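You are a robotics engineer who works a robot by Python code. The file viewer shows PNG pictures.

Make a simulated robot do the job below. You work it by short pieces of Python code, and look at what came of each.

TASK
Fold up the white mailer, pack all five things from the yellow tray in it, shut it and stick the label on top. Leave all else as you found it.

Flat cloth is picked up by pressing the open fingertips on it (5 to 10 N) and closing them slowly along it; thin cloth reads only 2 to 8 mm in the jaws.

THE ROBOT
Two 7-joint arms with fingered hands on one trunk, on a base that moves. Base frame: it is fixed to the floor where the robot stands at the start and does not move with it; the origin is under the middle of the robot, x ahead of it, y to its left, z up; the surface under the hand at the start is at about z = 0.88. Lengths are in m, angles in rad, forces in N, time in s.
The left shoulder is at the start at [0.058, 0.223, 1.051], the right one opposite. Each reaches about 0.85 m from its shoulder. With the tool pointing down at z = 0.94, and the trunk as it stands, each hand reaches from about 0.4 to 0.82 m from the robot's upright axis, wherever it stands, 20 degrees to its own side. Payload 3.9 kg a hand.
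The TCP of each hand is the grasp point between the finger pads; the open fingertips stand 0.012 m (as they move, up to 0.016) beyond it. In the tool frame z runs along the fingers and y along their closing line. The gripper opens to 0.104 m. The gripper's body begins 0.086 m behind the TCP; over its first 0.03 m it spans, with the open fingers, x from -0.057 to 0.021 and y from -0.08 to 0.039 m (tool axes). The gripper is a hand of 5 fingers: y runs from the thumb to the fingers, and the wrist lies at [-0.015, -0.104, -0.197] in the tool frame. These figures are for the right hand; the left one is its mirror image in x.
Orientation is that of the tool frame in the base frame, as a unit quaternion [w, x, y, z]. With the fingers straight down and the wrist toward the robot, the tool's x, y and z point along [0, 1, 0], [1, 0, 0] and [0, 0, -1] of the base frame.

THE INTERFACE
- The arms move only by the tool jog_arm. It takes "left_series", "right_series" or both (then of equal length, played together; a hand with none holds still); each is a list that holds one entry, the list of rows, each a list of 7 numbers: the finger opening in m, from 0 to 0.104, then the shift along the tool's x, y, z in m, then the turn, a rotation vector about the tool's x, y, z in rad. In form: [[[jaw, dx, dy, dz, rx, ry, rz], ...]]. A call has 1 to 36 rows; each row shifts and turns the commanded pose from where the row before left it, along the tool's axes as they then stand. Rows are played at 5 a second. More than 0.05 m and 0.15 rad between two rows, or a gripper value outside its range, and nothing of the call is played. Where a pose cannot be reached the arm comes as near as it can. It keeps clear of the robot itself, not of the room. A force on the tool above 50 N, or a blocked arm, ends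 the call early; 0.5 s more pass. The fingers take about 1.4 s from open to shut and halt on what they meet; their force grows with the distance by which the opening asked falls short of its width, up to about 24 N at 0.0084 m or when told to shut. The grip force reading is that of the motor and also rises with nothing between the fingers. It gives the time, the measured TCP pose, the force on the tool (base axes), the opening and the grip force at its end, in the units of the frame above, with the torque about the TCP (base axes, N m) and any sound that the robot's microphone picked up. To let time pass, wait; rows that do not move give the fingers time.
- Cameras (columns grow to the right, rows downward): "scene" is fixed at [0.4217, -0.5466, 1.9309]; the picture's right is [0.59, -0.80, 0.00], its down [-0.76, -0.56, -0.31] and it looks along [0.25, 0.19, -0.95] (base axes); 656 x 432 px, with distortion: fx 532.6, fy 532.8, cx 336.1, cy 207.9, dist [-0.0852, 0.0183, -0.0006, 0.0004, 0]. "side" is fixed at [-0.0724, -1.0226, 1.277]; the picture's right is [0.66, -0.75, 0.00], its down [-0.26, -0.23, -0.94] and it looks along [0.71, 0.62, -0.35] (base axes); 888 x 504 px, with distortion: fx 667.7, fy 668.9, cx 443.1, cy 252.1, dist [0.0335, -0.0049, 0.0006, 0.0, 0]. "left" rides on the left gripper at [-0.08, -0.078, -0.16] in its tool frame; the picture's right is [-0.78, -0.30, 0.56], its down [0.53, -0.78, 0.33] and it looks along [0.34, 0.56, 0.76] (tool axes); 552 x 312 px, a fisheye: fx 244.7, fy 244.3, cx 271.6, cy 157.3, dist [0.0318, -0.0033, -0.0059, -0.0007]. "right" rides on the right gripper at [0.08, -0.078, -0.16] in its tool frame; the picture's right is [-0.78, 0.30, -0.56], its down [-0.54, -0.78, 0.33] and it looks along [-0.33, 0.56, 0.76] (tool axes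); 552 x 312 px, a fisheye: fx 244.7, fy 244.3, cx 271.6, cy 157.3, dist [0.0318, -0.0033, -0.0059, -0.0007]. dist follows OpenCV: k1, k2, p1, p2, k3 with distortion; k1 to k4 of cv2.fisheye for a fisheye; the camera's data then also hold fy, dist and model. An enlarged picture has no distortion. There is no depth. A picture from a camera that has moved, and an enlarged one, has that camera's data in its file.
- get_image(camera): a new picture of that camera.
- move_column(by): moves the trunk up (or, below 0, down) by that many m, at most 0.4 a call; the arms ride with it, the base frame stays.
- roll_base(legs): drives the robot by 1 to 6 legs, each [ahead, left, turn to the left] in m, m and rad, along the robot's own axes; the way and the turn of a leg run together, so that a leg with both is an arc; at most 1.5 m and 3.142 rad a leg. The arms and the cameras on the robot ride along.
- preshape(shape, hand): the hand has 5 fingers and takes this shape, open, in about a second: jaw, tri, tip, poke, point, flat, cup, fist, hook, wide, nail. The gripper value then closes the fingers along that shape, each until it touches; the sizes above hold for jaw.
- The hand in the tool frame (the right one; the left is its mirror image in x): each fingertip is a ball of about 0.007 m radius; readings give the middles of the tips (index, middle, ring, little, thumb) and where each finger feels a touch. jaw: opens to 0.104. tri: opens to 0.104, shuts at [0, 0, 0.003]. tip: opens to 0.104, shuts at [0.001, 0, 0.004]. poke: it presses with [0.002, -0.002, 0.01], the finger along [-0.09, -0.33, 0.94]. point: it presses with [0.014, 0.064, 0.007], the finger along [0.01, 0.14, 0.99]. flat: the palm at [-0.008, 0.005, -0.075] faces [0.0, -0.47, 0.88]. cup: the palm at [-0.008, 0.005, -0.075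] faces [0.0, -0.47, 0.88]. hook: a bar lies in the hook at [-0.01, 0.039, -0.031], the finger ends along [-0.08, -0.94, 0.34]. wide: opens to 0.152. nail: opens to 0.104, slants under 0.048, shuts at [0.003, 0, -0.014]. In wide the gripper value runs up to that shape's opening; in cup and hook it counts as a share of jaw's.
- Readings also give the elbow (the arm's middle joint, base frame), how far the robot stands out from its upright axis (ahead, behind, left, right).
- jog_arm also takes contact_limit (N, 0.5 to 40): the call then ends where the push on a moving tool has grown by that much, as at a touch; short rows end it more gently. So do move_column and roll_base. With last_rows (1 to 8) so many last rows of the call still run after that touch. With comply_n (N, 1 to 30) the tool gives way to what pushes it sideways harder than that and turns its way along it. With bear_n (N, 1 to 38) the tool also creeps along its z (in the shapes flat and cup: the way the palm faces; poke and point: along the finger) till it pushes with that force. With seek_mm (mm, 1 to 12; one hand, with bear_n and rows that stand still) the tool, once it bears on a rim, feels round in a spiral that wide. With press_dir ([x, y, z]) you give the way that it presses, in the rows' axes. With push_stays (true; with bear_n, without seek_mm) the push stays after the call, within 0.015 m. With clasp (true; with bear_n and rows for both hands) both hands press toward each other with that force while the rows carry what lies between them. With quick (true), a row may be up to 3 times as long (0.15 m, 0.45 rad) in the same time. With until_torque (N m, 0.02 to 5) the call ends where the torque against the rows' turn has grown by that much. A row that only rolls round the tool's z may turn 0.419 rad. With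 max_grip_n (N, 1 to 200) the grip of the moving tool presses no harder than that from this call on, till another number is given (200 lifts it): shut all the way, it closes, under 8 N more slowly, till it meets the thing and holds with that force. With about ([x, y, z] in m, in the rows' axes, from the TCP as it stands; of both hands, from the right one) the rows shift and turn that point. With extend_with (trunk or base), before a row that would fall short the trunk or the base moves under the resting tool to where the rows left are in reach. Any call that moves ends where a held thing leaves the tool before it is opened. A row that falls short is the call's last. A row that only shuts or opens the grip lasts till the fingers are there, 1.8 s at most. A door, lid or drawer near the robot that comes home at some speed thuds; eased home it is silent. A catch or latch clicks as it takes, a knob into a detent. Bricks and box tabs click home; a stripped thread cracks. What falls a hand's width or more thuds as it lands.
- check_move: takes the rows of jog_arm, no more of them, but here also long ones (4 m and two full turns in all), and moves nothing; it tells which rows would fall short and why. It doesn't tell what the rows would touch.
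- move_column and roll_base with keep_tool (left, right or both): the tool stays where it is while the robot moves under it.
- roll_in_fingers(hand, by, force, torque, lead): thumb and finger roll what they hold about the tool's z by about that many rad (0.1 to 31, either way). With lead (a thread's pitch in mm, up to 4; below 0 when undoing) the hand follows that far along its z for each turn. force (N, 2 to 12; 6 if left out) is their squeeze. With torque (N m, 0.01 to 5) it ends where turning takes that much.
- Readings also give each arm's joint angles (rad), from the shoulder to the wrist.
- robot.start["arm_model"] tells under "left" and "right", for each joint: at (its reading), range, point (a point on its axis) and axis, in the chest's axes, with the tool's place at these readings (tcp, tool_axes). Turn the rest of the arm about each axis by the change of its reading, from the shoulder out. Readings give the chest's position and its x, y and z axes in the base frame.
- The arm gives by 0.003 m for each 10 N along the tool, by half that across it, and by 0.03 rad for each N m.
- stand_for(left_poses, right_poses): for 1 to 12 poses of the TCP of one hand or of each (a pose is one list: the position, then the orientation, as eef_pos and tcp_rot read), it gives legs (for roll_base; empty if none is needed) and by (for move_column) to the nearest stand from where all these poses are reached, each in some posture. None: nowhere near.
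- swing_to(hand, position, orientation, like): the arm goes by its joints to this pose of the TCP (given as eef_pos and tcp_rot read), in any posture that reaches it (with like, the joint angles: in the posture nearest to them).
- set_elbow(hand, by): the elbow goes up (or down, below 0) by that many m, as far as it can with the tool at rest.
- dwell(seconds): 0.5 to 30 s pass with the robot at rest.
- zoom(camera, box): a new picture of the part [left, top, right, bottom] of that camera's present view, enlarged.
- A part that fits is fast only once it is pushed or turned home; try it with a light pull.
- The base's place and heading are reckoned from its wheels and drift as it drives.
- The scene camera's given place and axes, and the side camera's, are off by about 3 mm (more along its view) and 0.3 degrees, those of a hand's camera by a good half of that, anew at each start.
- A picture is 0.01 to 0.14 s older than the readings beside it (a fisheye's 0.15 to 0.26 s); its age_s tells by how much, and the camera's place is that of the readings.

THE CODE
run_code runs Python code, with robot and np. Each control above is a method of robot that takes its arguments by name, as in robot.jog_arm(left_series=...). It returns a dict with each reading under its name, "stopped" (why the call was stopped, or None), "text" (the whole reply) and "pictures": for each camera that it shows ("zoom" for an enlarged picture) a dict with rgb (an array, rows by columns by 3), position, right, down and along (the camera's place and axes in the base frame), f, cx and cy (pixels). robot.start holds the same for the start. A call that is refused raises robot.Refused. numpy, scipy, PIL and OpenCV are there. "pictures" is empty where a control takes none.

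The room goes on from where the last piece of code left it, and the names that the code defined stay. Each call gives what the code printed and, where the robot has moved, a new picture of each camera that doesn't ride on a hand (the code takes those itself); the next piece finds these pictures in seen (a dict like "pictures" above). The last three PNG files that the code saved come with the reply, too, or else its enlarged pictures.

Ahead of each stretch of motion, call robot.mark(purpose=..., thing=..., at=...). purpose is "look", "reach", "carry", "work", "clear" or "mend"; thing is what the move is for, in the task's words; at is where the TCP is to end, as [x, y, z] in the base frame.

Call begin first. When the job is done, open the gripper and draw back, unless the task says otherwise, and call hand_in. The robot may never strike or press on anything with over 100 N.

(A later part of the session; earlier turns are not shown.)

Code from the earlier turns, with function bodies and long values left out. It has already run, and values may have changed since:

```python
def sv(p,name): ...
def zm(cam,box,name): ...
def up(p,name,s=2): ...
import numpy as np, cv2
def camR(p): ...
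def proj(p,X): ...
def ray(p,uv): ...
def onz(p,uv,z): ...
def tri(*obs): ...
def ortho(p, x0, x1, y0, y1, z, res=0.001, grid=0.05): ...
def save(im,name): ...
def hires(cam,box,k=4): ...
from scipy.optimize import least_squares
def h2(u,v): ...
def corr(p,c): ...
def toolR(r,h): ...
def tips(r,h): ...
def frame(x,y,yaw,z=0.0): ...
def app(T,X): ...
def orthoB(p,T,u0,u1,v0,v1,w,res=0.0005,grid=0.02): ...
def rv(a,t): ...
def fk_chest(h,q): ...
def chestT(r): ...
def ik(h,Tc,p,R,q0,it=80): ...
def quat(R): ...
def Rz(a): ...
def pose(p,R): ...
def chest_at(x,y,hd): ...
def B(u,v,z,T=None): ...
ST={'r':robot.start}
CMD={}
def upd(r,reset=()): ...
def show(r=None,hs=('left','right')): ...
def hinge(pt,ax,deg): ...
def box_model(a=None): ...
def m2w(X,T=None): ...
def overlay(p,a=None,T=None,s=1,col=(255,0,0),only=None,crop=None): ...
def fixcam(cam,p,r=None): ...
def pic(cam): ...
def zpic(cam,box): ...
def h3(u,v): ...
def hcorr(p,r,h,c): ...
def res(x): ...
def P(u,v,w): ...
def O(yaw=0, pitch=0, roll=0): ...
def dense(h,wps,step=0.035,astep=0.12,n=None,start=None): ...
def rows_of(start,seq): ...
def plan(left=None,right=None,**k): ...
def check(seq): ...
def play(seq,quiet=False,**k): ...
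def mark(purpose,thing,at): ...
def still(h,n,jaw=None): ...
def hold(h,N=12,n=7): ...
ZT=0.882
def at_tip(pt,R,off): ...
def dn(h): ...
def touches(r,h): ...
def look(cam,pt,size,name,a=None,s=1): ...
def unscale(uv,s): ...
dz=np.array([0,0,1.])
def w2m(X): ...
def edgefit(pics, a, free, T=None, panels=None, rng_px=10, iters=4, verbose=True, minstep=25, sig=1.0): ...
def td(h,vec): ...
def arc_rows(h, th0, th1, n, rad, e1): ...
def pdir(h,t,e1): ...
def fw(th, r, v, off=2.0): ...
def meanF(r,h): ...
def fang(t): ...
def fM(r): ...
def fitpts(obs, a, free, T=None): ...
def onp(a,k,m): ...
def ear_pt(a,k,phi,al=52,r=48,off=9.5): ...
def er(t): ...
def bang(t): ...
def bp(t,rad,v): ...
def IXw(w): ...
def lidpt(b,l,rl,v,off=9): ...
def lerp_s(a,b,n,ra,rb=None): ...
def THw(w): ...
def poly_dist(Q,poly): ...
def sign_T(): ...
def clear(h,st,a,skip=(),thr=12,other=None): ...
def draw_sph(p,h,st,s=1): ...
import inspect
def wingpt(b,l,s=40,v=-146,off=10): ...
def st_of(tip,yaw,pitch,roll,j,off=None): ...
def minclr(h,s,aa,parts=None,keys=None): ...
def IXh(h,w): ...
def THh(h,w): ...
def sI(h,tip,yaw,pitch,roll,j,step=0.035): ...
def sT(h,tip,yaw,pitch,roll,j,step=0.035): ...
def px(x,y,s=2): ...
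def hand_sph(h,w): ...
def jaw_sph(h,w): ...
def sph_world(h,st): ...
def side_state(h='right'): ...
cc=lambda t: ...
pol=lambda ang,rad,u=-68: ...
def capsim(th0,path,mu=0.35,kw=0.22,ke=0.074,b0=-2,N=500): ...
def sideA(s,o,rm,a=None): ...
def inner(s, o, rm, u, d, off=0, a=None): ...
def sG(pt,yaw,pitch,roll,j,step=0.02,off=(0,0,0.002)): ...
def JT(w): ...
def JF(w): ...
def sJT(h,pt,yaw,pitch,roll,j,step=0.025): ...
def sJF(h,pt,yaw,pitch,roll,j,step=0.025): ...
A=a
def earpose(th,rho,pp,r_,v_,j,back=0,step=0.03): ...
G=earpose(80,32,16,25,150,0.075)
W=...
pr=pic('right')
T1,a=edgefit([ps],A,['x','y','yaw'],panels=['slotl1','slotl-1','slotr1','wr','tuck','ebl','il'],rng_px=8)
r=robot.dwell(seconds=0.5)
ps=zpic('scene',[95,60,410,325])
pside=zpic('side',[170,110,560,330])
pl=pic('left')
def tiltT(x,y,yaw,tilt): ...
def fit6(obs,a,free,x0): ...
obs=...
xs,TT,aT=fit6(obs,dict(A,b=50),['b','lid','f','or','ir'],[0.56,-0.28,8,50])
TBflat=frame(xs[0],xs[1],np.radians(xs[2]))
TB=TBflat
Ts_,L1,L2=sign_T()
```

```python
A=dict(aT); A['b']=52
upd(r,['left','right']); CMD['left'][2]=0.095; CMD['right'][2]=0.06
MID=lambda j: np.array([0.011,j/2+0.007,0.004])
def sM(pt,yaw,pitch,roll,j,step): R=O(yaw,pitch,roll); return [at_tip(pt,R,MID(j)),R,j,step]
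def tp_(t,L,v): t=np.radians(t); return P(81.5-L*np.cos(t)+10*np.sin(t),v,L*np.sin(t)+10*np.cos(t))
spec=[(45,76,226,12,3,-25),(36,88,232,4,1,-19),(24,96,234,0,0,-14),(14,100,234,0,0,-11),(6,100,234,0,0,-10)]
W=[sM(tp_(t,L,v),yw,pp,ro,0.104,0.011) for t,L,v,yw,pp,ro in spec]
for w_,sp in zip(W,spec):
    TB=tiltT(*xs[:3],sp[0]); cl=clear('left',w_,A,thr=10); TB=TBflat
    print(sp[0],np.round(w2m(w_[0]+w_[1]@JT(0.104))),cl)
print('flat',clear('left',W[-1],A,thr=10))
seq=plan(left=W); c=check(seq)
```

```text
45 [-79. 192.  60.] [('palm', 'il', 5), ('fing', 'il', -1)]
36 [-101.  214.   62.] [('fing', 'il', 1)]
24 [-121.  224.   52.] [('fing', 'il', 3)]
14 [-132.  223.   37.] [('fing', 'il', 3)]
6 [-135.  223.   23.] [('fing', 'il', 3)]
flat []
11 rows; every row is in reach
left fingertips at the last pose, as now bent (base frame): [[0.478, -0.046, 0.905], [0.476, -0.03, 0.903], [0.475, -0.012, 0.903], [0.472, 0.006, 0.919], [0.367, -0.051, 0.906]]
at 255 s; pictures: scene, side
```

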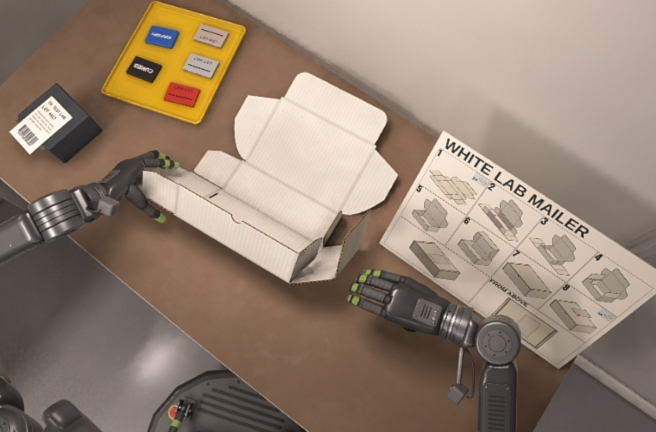

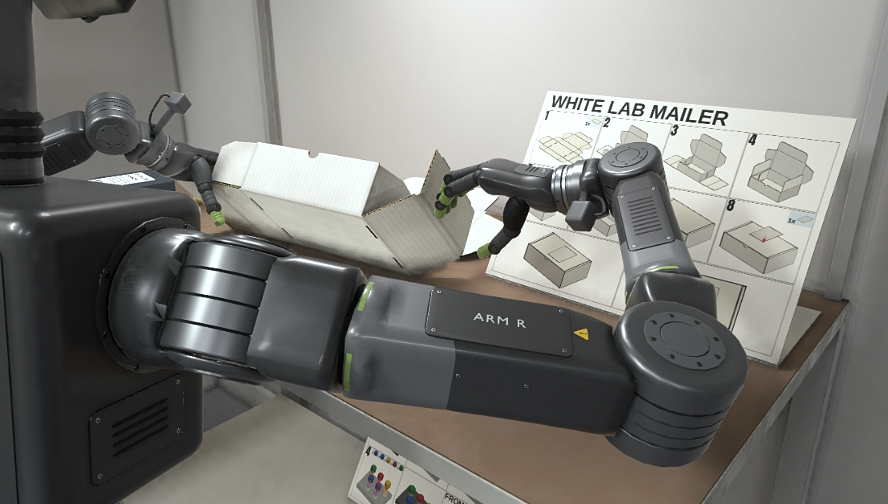

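```python
if 'every row' in c['text']:
    mark('mend','white mailer: back on its floor',W[-1][0])
    r=play(seq); r=robot.dwell(seconds=0.8); upd(r); show(r,('left',))
    ps=zpic('scene',[95,80,410,345]); pl=pic('left'); pr=pic('right')
    save(overlay(ps,A,s=2),'a.png'); save(np.vstack([overlay(pl,A,s=2),overlay(pr,A,s=2)]),'b.png')
```

```text
t 258.0 stopped None
  | left joints allow a turn about the tool's z of: [3.491, -2.793]
left uvz [-76.6 223.4 908.9] F [1.3 0.4 0.2] w 0.0988 gf 0.1 jaw q [ 1.4   1.18 -1.    2.14  1.3  -1.25  0.76] cmd-meas [ 0.7  0.5 -0.7] 0.3
    idx [-18.7 217.7 906.5] mid [-17.9 233.8 902.7] thumb [-135.6  223.5  907. ] {}
t 258.8 stopped None
left uvz [-76.9 223.7 908.8] F [-0.   0.6 -0.9] w 0.0988 gf 0.1 jaw q [ 1.4   1.18 -1.    2.14  1.3  -1.25  0.76] cmd-meas [ 1.   0.1 -0.6] 0.3
    idx [-19.  218.  906.4] mid [-18.1 234.1 902.6] thumb [-135.9  223.8  906.9] {}
at 259 s; pictures: scene, side, a.png, b.png
```

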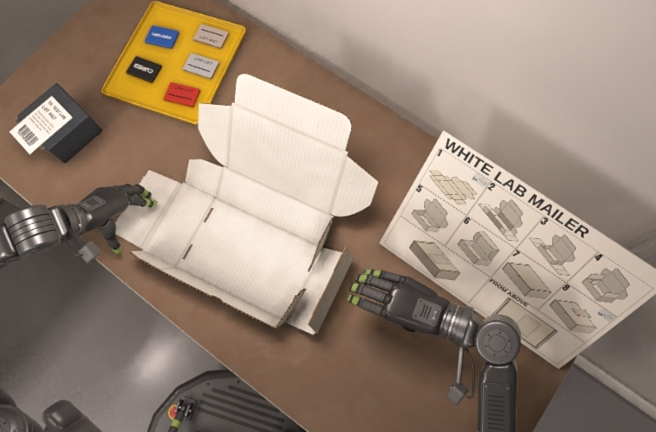

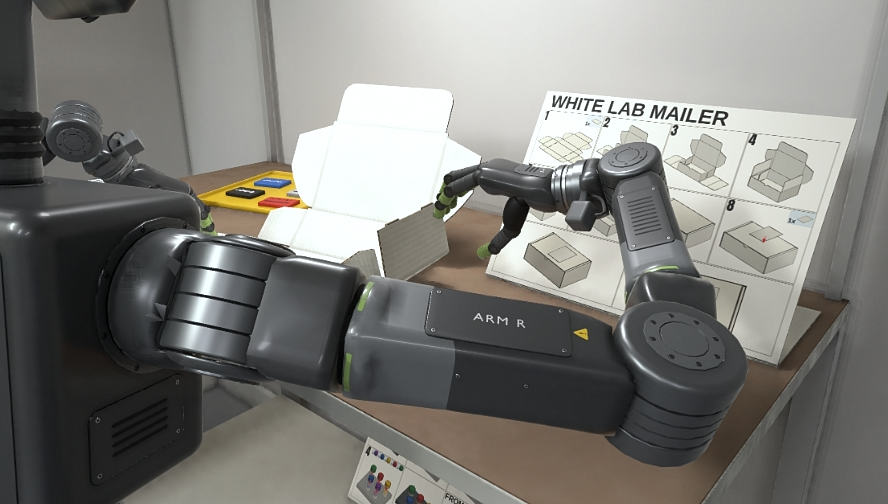

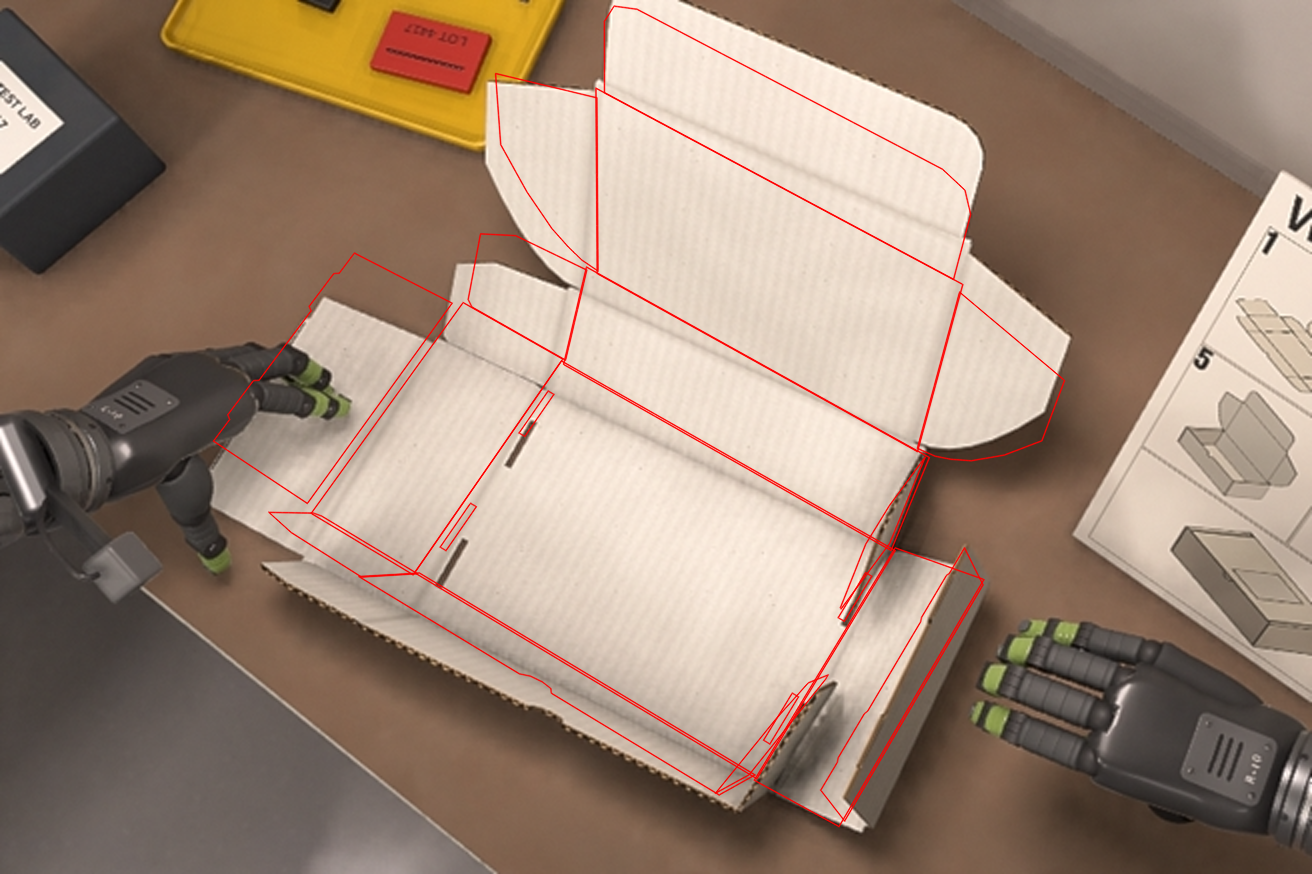

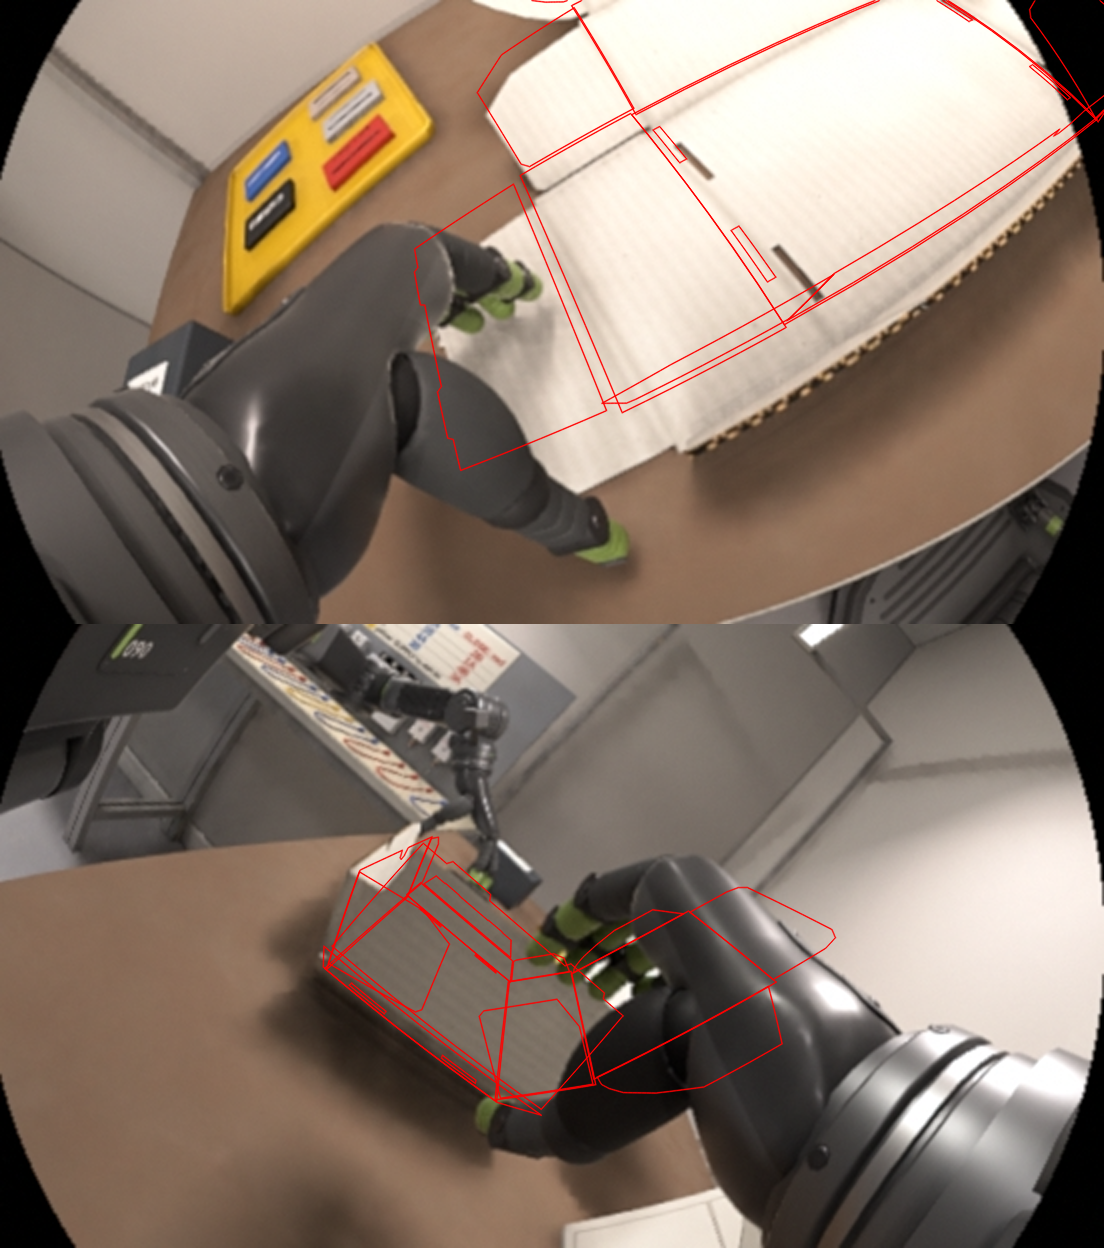

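```python
obs=[(ps,'il',(75.8,288),px(325,296)),(ps,'slotl1',(60,119.5),px(533,421)),(ps,'slotl1',(27,119.5),px(508,466)),(ps,'slotl-1',(-27,119.5),px(465,541)),(ps,'base',(81.5,-126),px(892,549)),(ps,'ol',(-83,205),px(303,558))]
T1,a=fitpts(obs,A,['x','y','yaw'])
T1,a=edgefit([ps],a,['x','y','yaw'],T=T1,panels=['slotl1','slotl-1','slotr1','il'],rng_px=5)
T1,a=fitpts([(ps,'f',(-160,-123.7),px(740,810)),(ps,'efl',(-89.5,200.7),px(262,565)),(ps,'wr',(290,-184.2),px(1071,337)),(ps,'wl',(290,184.2),px(488,82)),(ps,'ebl',(142,200.7),px(457,264)),(ps,'or',(-83,-205),px(862,831)),(ps,'ir',(-75.8,-288),px(846,797)),(ps,'efr',(-142,-200.7),px(835,683))],dict(a,b=48),['f','b','lid','or','ir','efr'],T=T1)
T1,a=edgefit([ps],a,['b','lid'],T=T1,panels=['wl','wr','tuck','ebl'],rng_px=6)
TB=T1; A=a; du,dv=TB[:3,0],TB[:3,1]; show()
save(overlay(ps,A,s=2),'a.png'); save(np.vstack([overlay(pl,A,s=2),overlay(pr,A,s=2)]),'b.png')
```

```text
{'x': 0.5117, 'y': -0.2686, 'yaw': 10.4063} res mm [1.2 0.8 0.7 1.1 1.1 2.1]
{'x': 0.5111, 'y': -0.2688, 'yaw': 10.4037} n 74 inl 70 med 0.41
{'f': 74.4067, 'b': 44.5987, 'lid': 18.1154, 'or': 37.1775, 'ir': 30.6471, 'efr': 74.1618} res mm [ 2.1 28.   0.1  1.2  0.7  0.4  0.4  7.7]
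{'b': 46.4845, 'lid': 15.1404} n 135 inl 134 med 0.03
t 258.8 stopped None
left uvz [-45.7 234.7 908.8] F [ 0.   0.6 -0.9] w 0.0988 gf 0.1 jaw q [ 1.4   1.18 -1.    2.14  1.3  -1.25  0.76] cmd-meas [ 1.   0.1 -0.6] 0.3
    idx [ 11.5 224.2 906.4] mid [ 13.6 240.2 902.6] thumb [-104.5  239.6  906.9] {}
right uvz [   2.1 -257.3  998.7] F [-0.1 -0.1 -0.6] w 0.0586 gf 0.0 jaw q [ 1.11  1.28 -0.7   1.66  2.66 -1.28 -1.28] cmd-meas [-0.2 -0.2  0.1] 0.0
    idx [  -6.7 -226.5 1019.3] mid [   8.8 -226.4 1020.8] thumb [   6.4 -284.4  971.8] {}
at 259 s; pictures: a.png, b.png
```

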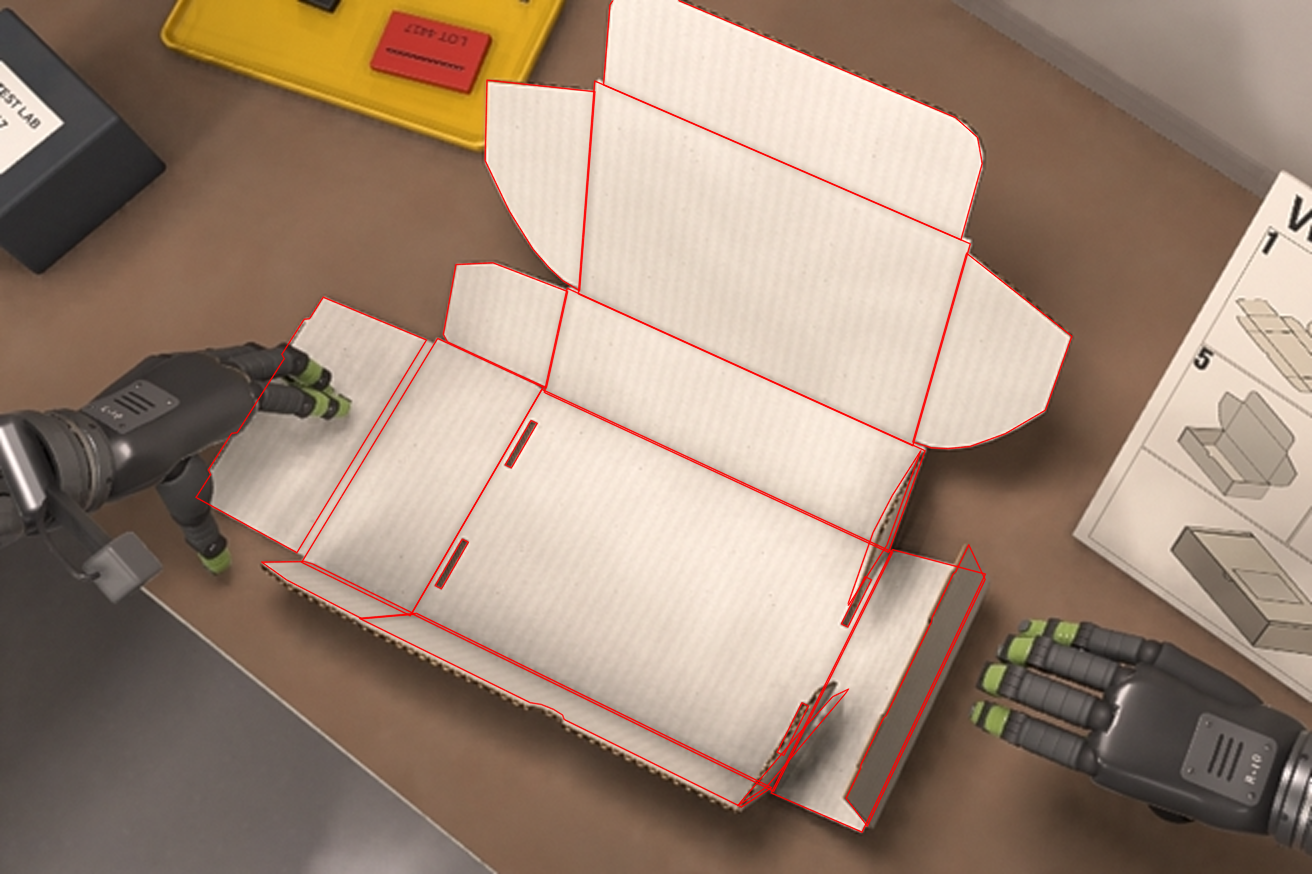

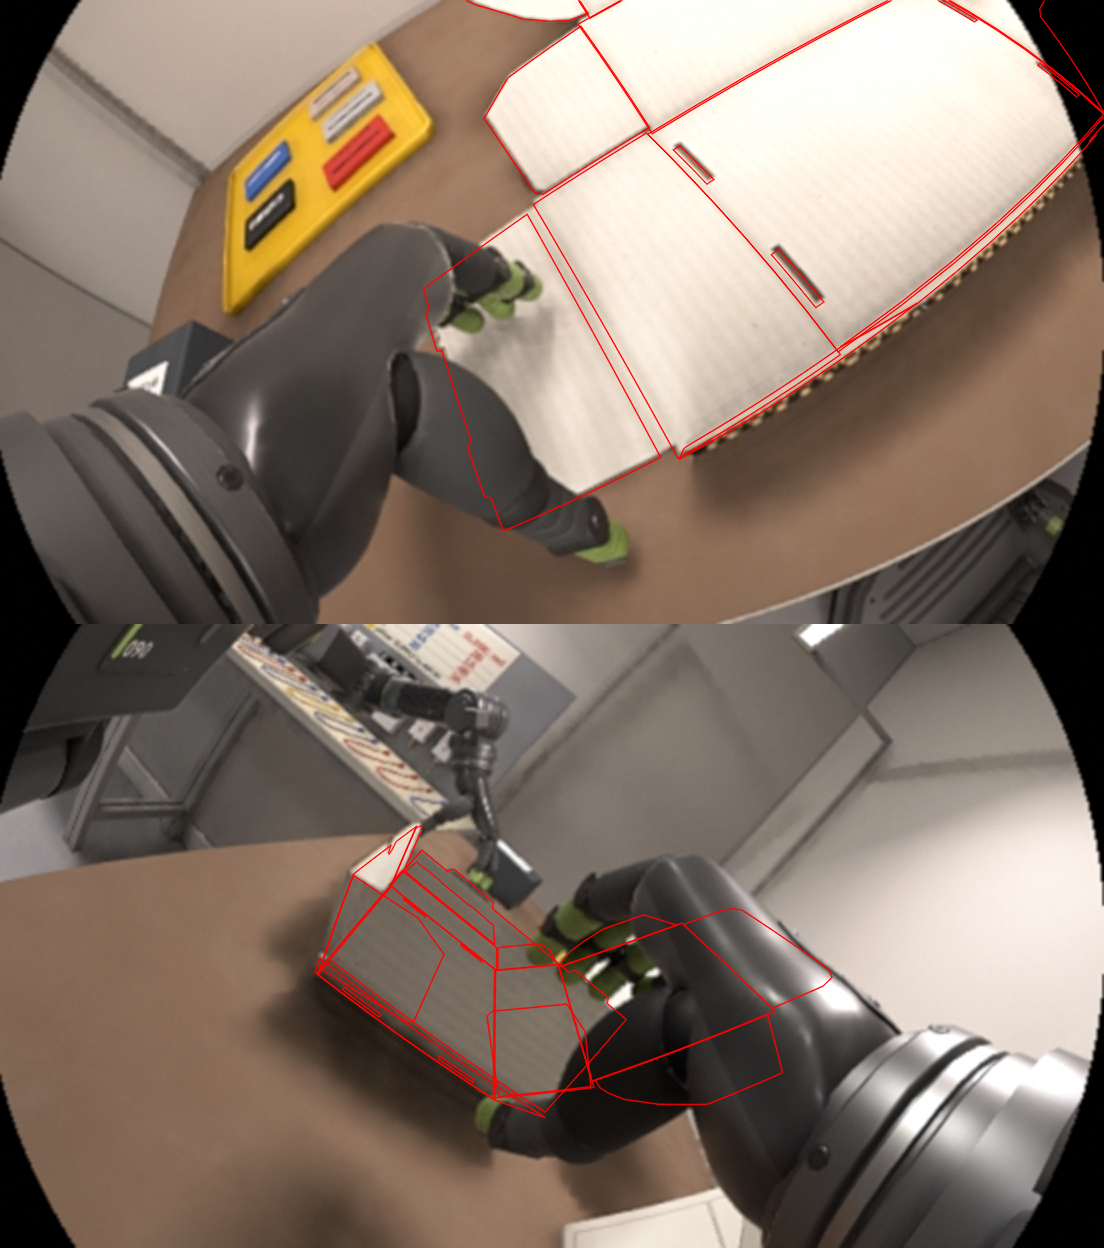

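```python
T1,A=fitpts([(ps,'f',(-160,-123.7),px(740,808))],A,['f']); A['efr']=84
upd(ST['r'],['left']); CMD['left'][2]=0.104
def earpose(th,rho,pp,r_,v_,j,back=0,step=0.03):
    R=O(0,-(90-th),-rho)@rv([1,0,0],-np.radians(pp)); pt=onp(dict(A,b=th),'ebl',(81.5+r_,v_,-1.5))
    return [at_tip(pt,R,(0,0,0.002+back)),R,j,step]
G=earpose(80,32,14,27,151,0.1); G[0]=G[0]+du*0.016; G[3]=0.015
pre=earpose(80,32,14,27,151,0.104,back=0.04); pre[0]=pre[0]+du*0.02+dv*0.04
W=[[P(10,238,42),O(-2,2,-20),0.104,0.035],pre,G]
seq=plan(left=W)
for s in seq['left']: print(np.round(w2m(s[0])),round(s[2],3),clear('left',s,A,thr=10))
G2=earpose(80,32,14,27,151,0.0); G2[0]=G2[0]+du*0.004
c=check(plan(left=W+[G2]))
for j in (0.09,0.07,0.05,0.03):
    s=[G[0]+(G2[0]-G[0])*(0.1-j)/0.1,G[1],j]; print(j,[(b,minclr('left',s,dict(A,b=b),['fing']).get('ebl'),minclr('left',s,dict(A,b=b),['thumb']).get('ebl'),minclr('left',s,dict(A,b=b)).get('wl')) for b in (46,56,66,76)])
```

```text
{'f': 73.6913} res mm [0.1]
[-13. 239.  36.] 0.104 []
[ 18. 236.  44.] 0.104 []
[ 52. 229.  51.] 0.104 []
[ 84. 220.  58.] 0.104 []
[101. 213.  61.] 0.104 []
[105. 207.  60.] 0.103 []
[106. 197.  56.] 0.102 []
[106. 184.  49.] 0.102 []
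[105. 169.  40.] 0.101 []
[102. 152.  27.] 0.1 []
15 rows; every row is in reach
left fingertips at the last pose, as now bent (base frame): [[0.629, -0.091, 0.912], [0.626, -0.077, 0.902], [0.622, -0.061, 0.896], [0.612, -0.04, 0.905], [0.516, -0.121, 0.905]]
0.09 [(46, 10, 32, 12), (56, 14, 31, 14), (66, 19, 30, 11), (76, 25, 28, 11)]
0.07 [(46, 1, 26, 13), (56, 8, 25, 15), (66, 15, 23, 12), (76, 22, 21, 12)]
0.05 [(46, -8, 20, 15), (56, 2, 19, 16), (66, 10, 17, 13), (76, 18, 14, 12)]
0.03 [(46, -10, 15, 19), (56, -6, 13, 18), (66, 3, 10, 15), (76, 12, 6, 12)]
at 259 s; pictures: scene, side
```

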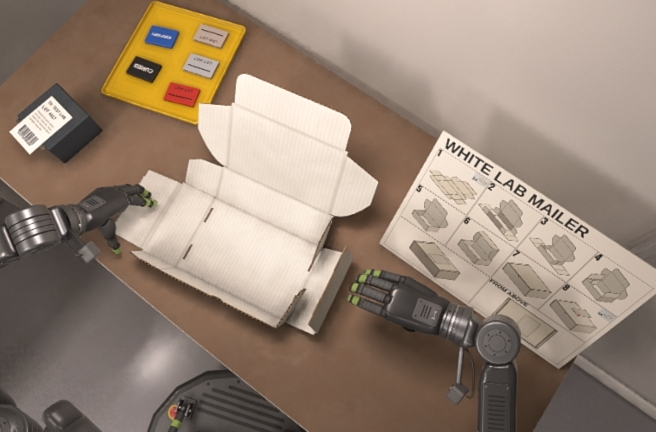

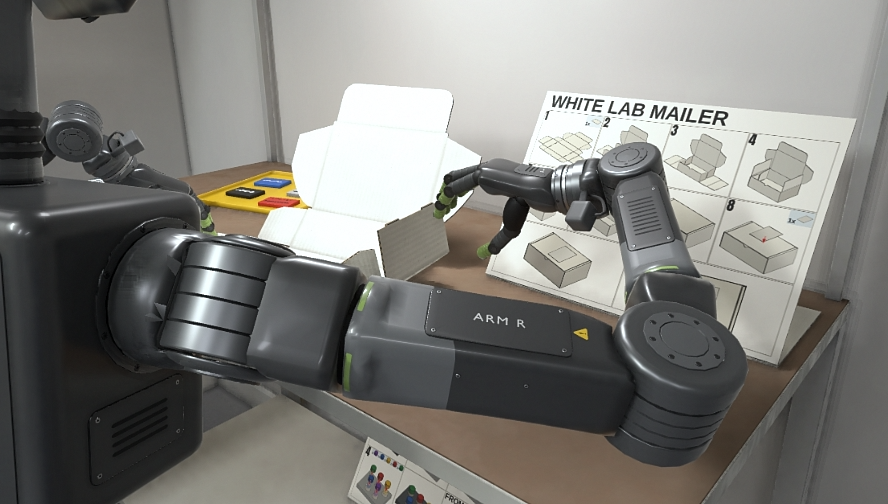

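```python
mark('reach','white mailer: back wall (left ear)',G[0])
r=play(plan(left=W),quiet=True)
G2=earpose(80,32,14,27,151,0.0); G2[0]=G2[0]+du*0.011
mark('work','white mailer: hold the back wall upright',G2[0])
js=[0.08,0.062,0.046,0.034,0.024,0.016,0.009,0.004,0.0]
r=play({'left':[[G[0]+(G2[0]-G[0])*(i+1)/len(js),G[1],j] for i,j in enumerate(js)]})
r=robot.dwell(seconds=0.8); upd(r); show(r,('left',)); print(touches(r,'left'))
ps=zpic('scene',[95,80,410,345]); pl=pic('left'); pr=pic('right'); a=dict(A,b=78,lid=20)
save(overlay(ps,a,s=2),'a.png'); save(np.vstack([overlay(pl,a,s=2),overlay(pr,a,s=2)]),'b.png')
```

```text
t 266.0 stopped None
  | left joints allow a turn about the tool's z of: [2.269, -2.443]
left uvz [ 95.8 152.9 911.7] F [-1.6  1.6  5.5] w 0.0112 gf 23.7 jaw q [ 1.4   0.81 -1.05  1.74  1.18 -1.04  1.02] cmd-meas [ 1.2 -0.8 -2.9] 0.2
    idx [107.4 148.7 912.5] mid [104.1 162.2 904.5] thumb [ 94.4 152.7 913.4] {'left_touch': [[-0.0064, 0.0072, 0.0], [0.0102, 0.0045, -0.0004], None, [0.0432, 0.008, -0.0149], [-0.0015, 0.0029, 0.0004]]}
t 266.8 stopped None
left uvz [ 95.8 152.9 911.7] F [-2.4  2.   5.7] w 0.0109 gf 24.2 jaw q [ 1.4   0.81 -1.05  1.74  1.18 -1.04  1.02] cmd-meas [ 1.2 -0.8 -2.9] 0.2
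    idx [107.4 148.7 912.5] mid [104.2 162.1 904.4] thumb [ 94.4 152.7 913.4] {'left_touch': [[-0.0062, 0.0069, -0.0001], [0.0099, 0.0039, 0.0005], None, [0.0421, 0.0076, -0.0145], [-0.0007, 0.0021, 0.0016]]}
{'idx': [103.2, 148.5, 33.3], 'mid': [98.8, 161.5, 24.2], 'lit': [98.1, 197.0, 20.2], 'th': [98.1, 151.7, 28.8]}
at 267 s; pictures: scene, side, a.png, b.png
```

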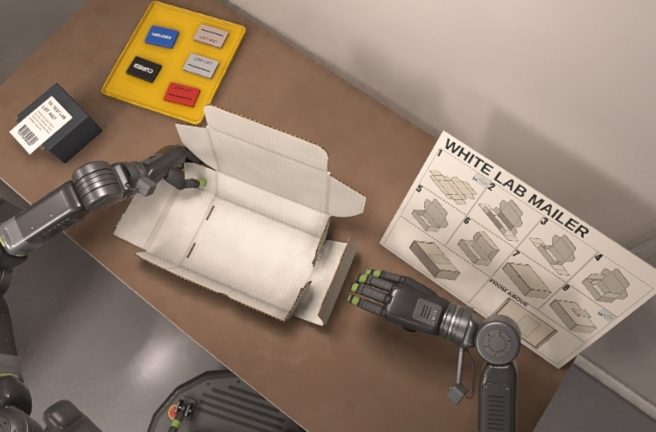

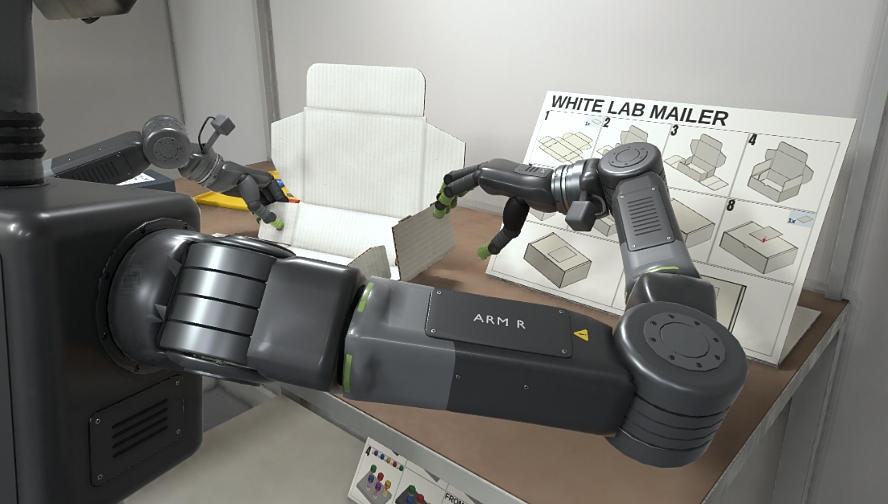

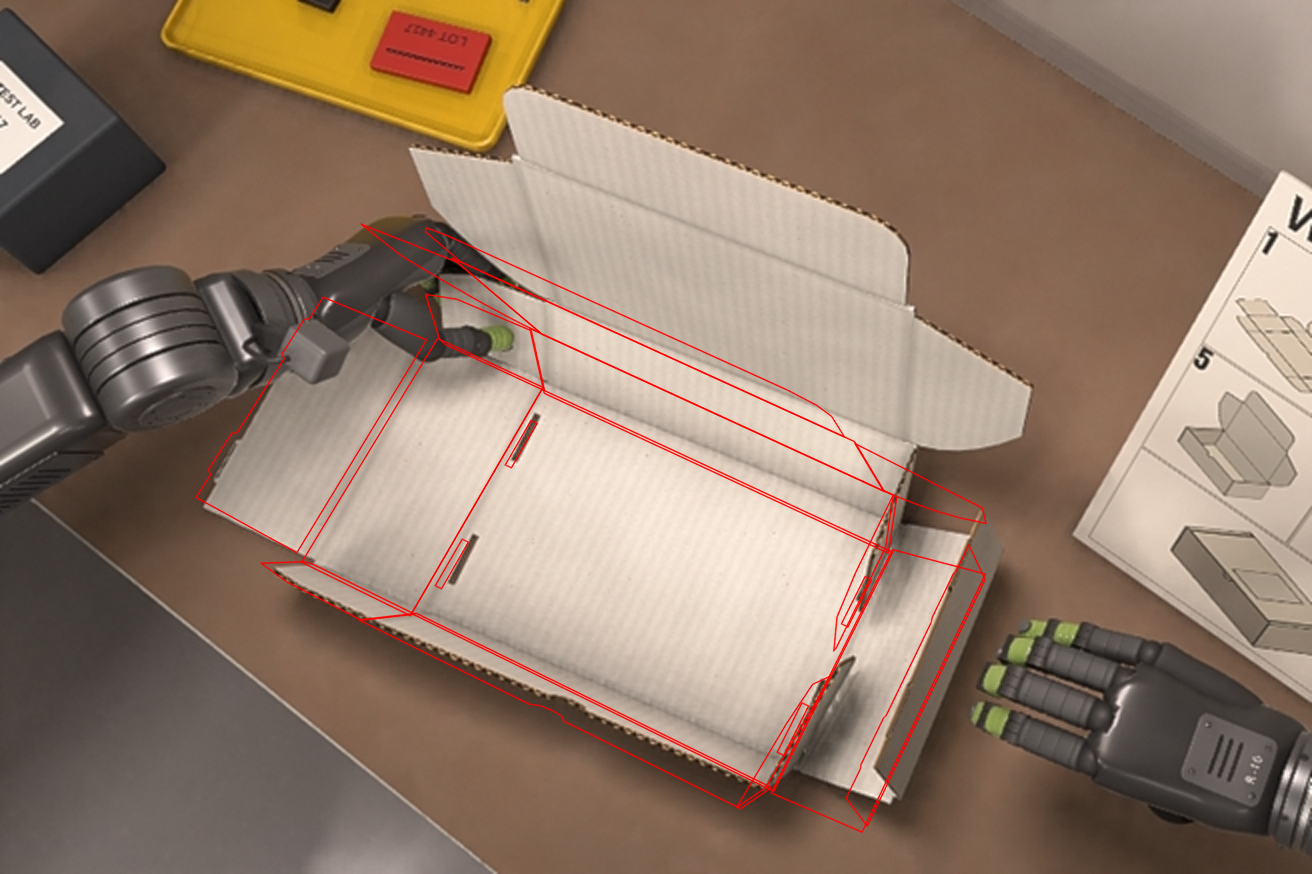

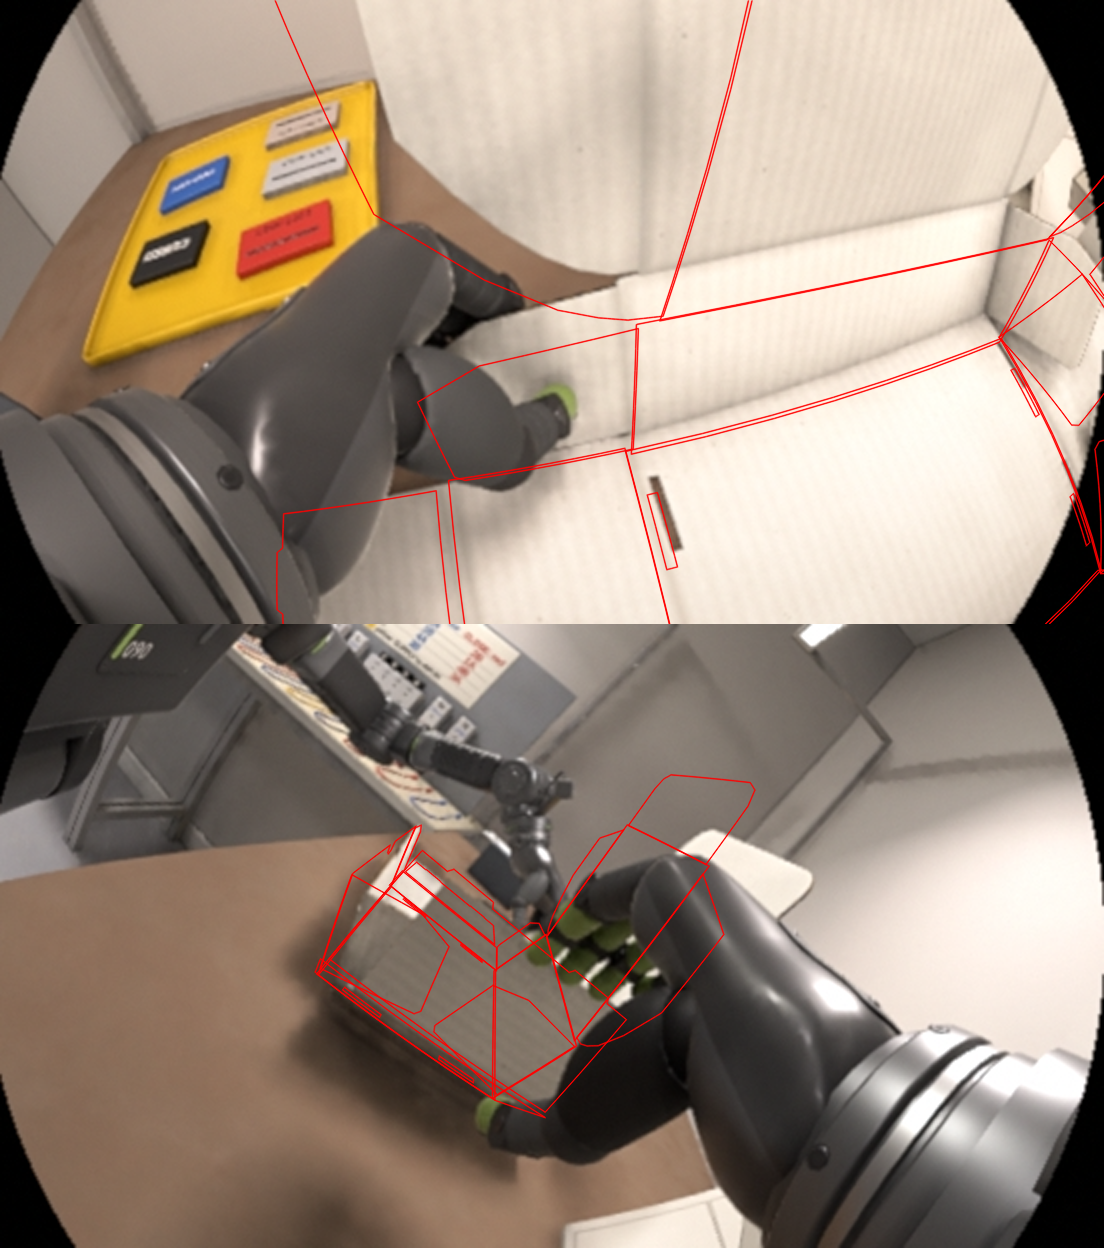

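```python
obs=[(ps,'slotl1',(60,119.5),px(538,415)),(ps,'slotl1',(27,119.5),px(515,460)),(ps,'slotl-1',(-27,119.5),px(475,536)),(ps,'slotl-1',(-60,119.5),px(451,585)),(ps,'il',(-75.8,288),px(204,507)),(ps,'or',(-83,-205),px(892,803)),(ps,'wr',(290,-184.2),px(1031,385)),(ps,'wl',(290,184.2),px(412,148)),(ps,'b',(160,-123.7),px(917,446))]
T1,a=fitpts(obs,dict(A,b=64,lid=19),['x','y','yaw','b','lid'])
T1,a=edgefit([ps],a,['x','y','yaw','b','lid'],T=T1,panels=['slotl1','slotl-1','il','wl','wr','tuck'],rng_px=5)
TB=T1; A=a; du,dv=TB[:3,0],TB[:3,1]
l=CMD['left']; l[2]=0.0; c0=P(81.5,0,-1.5); Rr=rv(dv,-np.radians(16))
tgt=[c0+Rr@(l[0]-c0)+dz*0.0005,Rr@l[1],0.0,0.004]
print(np.round(w2m(tgt[0])),clear('left',tgt,dict(A,b=A['b']+16),thr=8))
seq=plan(left=[tgt],astep=0.05); c=check(seq)
if 'every row' in c['text']:
    r=play(seq); r=robot.dwell(seconds=0.6); upd(r); show(r,('left',))
    ps=zpic('scene',[95,80,410,345]); pl=pic('left'); pr=pic('right'); a=dict(A,b=A['b']+14,lid=20)
    T1,a=edgefit([ps],a,['x','y','yaw'],panels=['slotl1','slotl-1','il','slotr1'],rng_px=10)
    T1,a=edgefit([ps,pl],a,['b','lid'],T=T1,panels=['wl','wr','tuck'],rng_px=14,iters=6)
    save(overlay(ps,a,T1,s=2),'a.png'); save(np.vstack([overlay(pl,a,T1,s=2),overlay(pr,a,T1,s=2)]),'b.png')
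```

```text
{'x': 0.523, 'y': -0.2701, 'yaw': 13.4785, 'b': 65.0221, 'lid': 17.7091} res mm [0.1 0.3 0.8 0.8 0.8 1.  1.5 2.1 0.5]
{'x': 0.5228, 'y': -0.2695, 'yaw': 13.3484, 'b': 66.7471, 'lid': 15.2352} n 171 inl 169 med 0.47
[ 85. 150.  30.] [('thumb', 'ebl', -3), ('fing', 'ebl', -7)]
6 rows; every row is in reach
left fingertips at the last pose, as now bent (base frame): [[0.581, -0.104, 0.916], [0.578, -0.091, 0.907], [0.576, -0.077, 0.9], [0.571, -0.057, 0.903], [0.568, -0.103, 0.912]]
t 268.4 stopped None
  | left joints allow a turn about the tool's z of: [0.349, -2.269]
left uvz [ 84.7 150.1 913.6] F [-2.1 -0.   5.8] w 0.0093 gf 24.4 jaw q [ 1.25  0.91 -1.01  1.92  0.88 -0.81  1.13] cmd-meas [ 0.5  0.2 -2.1] 0.3
    idx [ 95.6 144.8 917. ] mid [ 95.2 158.9 909. ] thumb [ 82.2 149.5 913.3] {'left_touch': [[-0.0061, 0.0069, 0.0016], [0.0111, 0.0047, -0.0005], None, [0.0412, 0.0063, -0.0148], [-0.0007, 0.002, 0.0021]]}
t 269.0 stopped None
left uvz [ 84.7 150.1 913.6] F [-1.6  0.4  4.7] w 0.0101 gf 23.4 jaw q [ 1.25  0.91 -1.01  1.92  0.88 -0.81  1.13] cmd-meas [ 0.5  0.2 -2.1] 0.4
    idx [ 95.6 144.8 917. ] mid [ 95.2 158.9 909. ] thumb [ 82.2 149.5 913.3] {'left_touch': [[-0.0053, 0.0073, 0.0012], [0.0099, 0.0048, 0.0002], None, [0.0419, 0.0061, -0.0146], [0.0006, 0.0028, 0.0015]]}
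{'x': 0.5244, 'y': -0.2693, 'yaw': 13.3801} n 47 inl 46 med 0.3
{'b': 82.7076, 'lid': 14.5867} n 129 inl 112 med 0.62
at 269 s; pictures: scene, side, a.png, b.png
```

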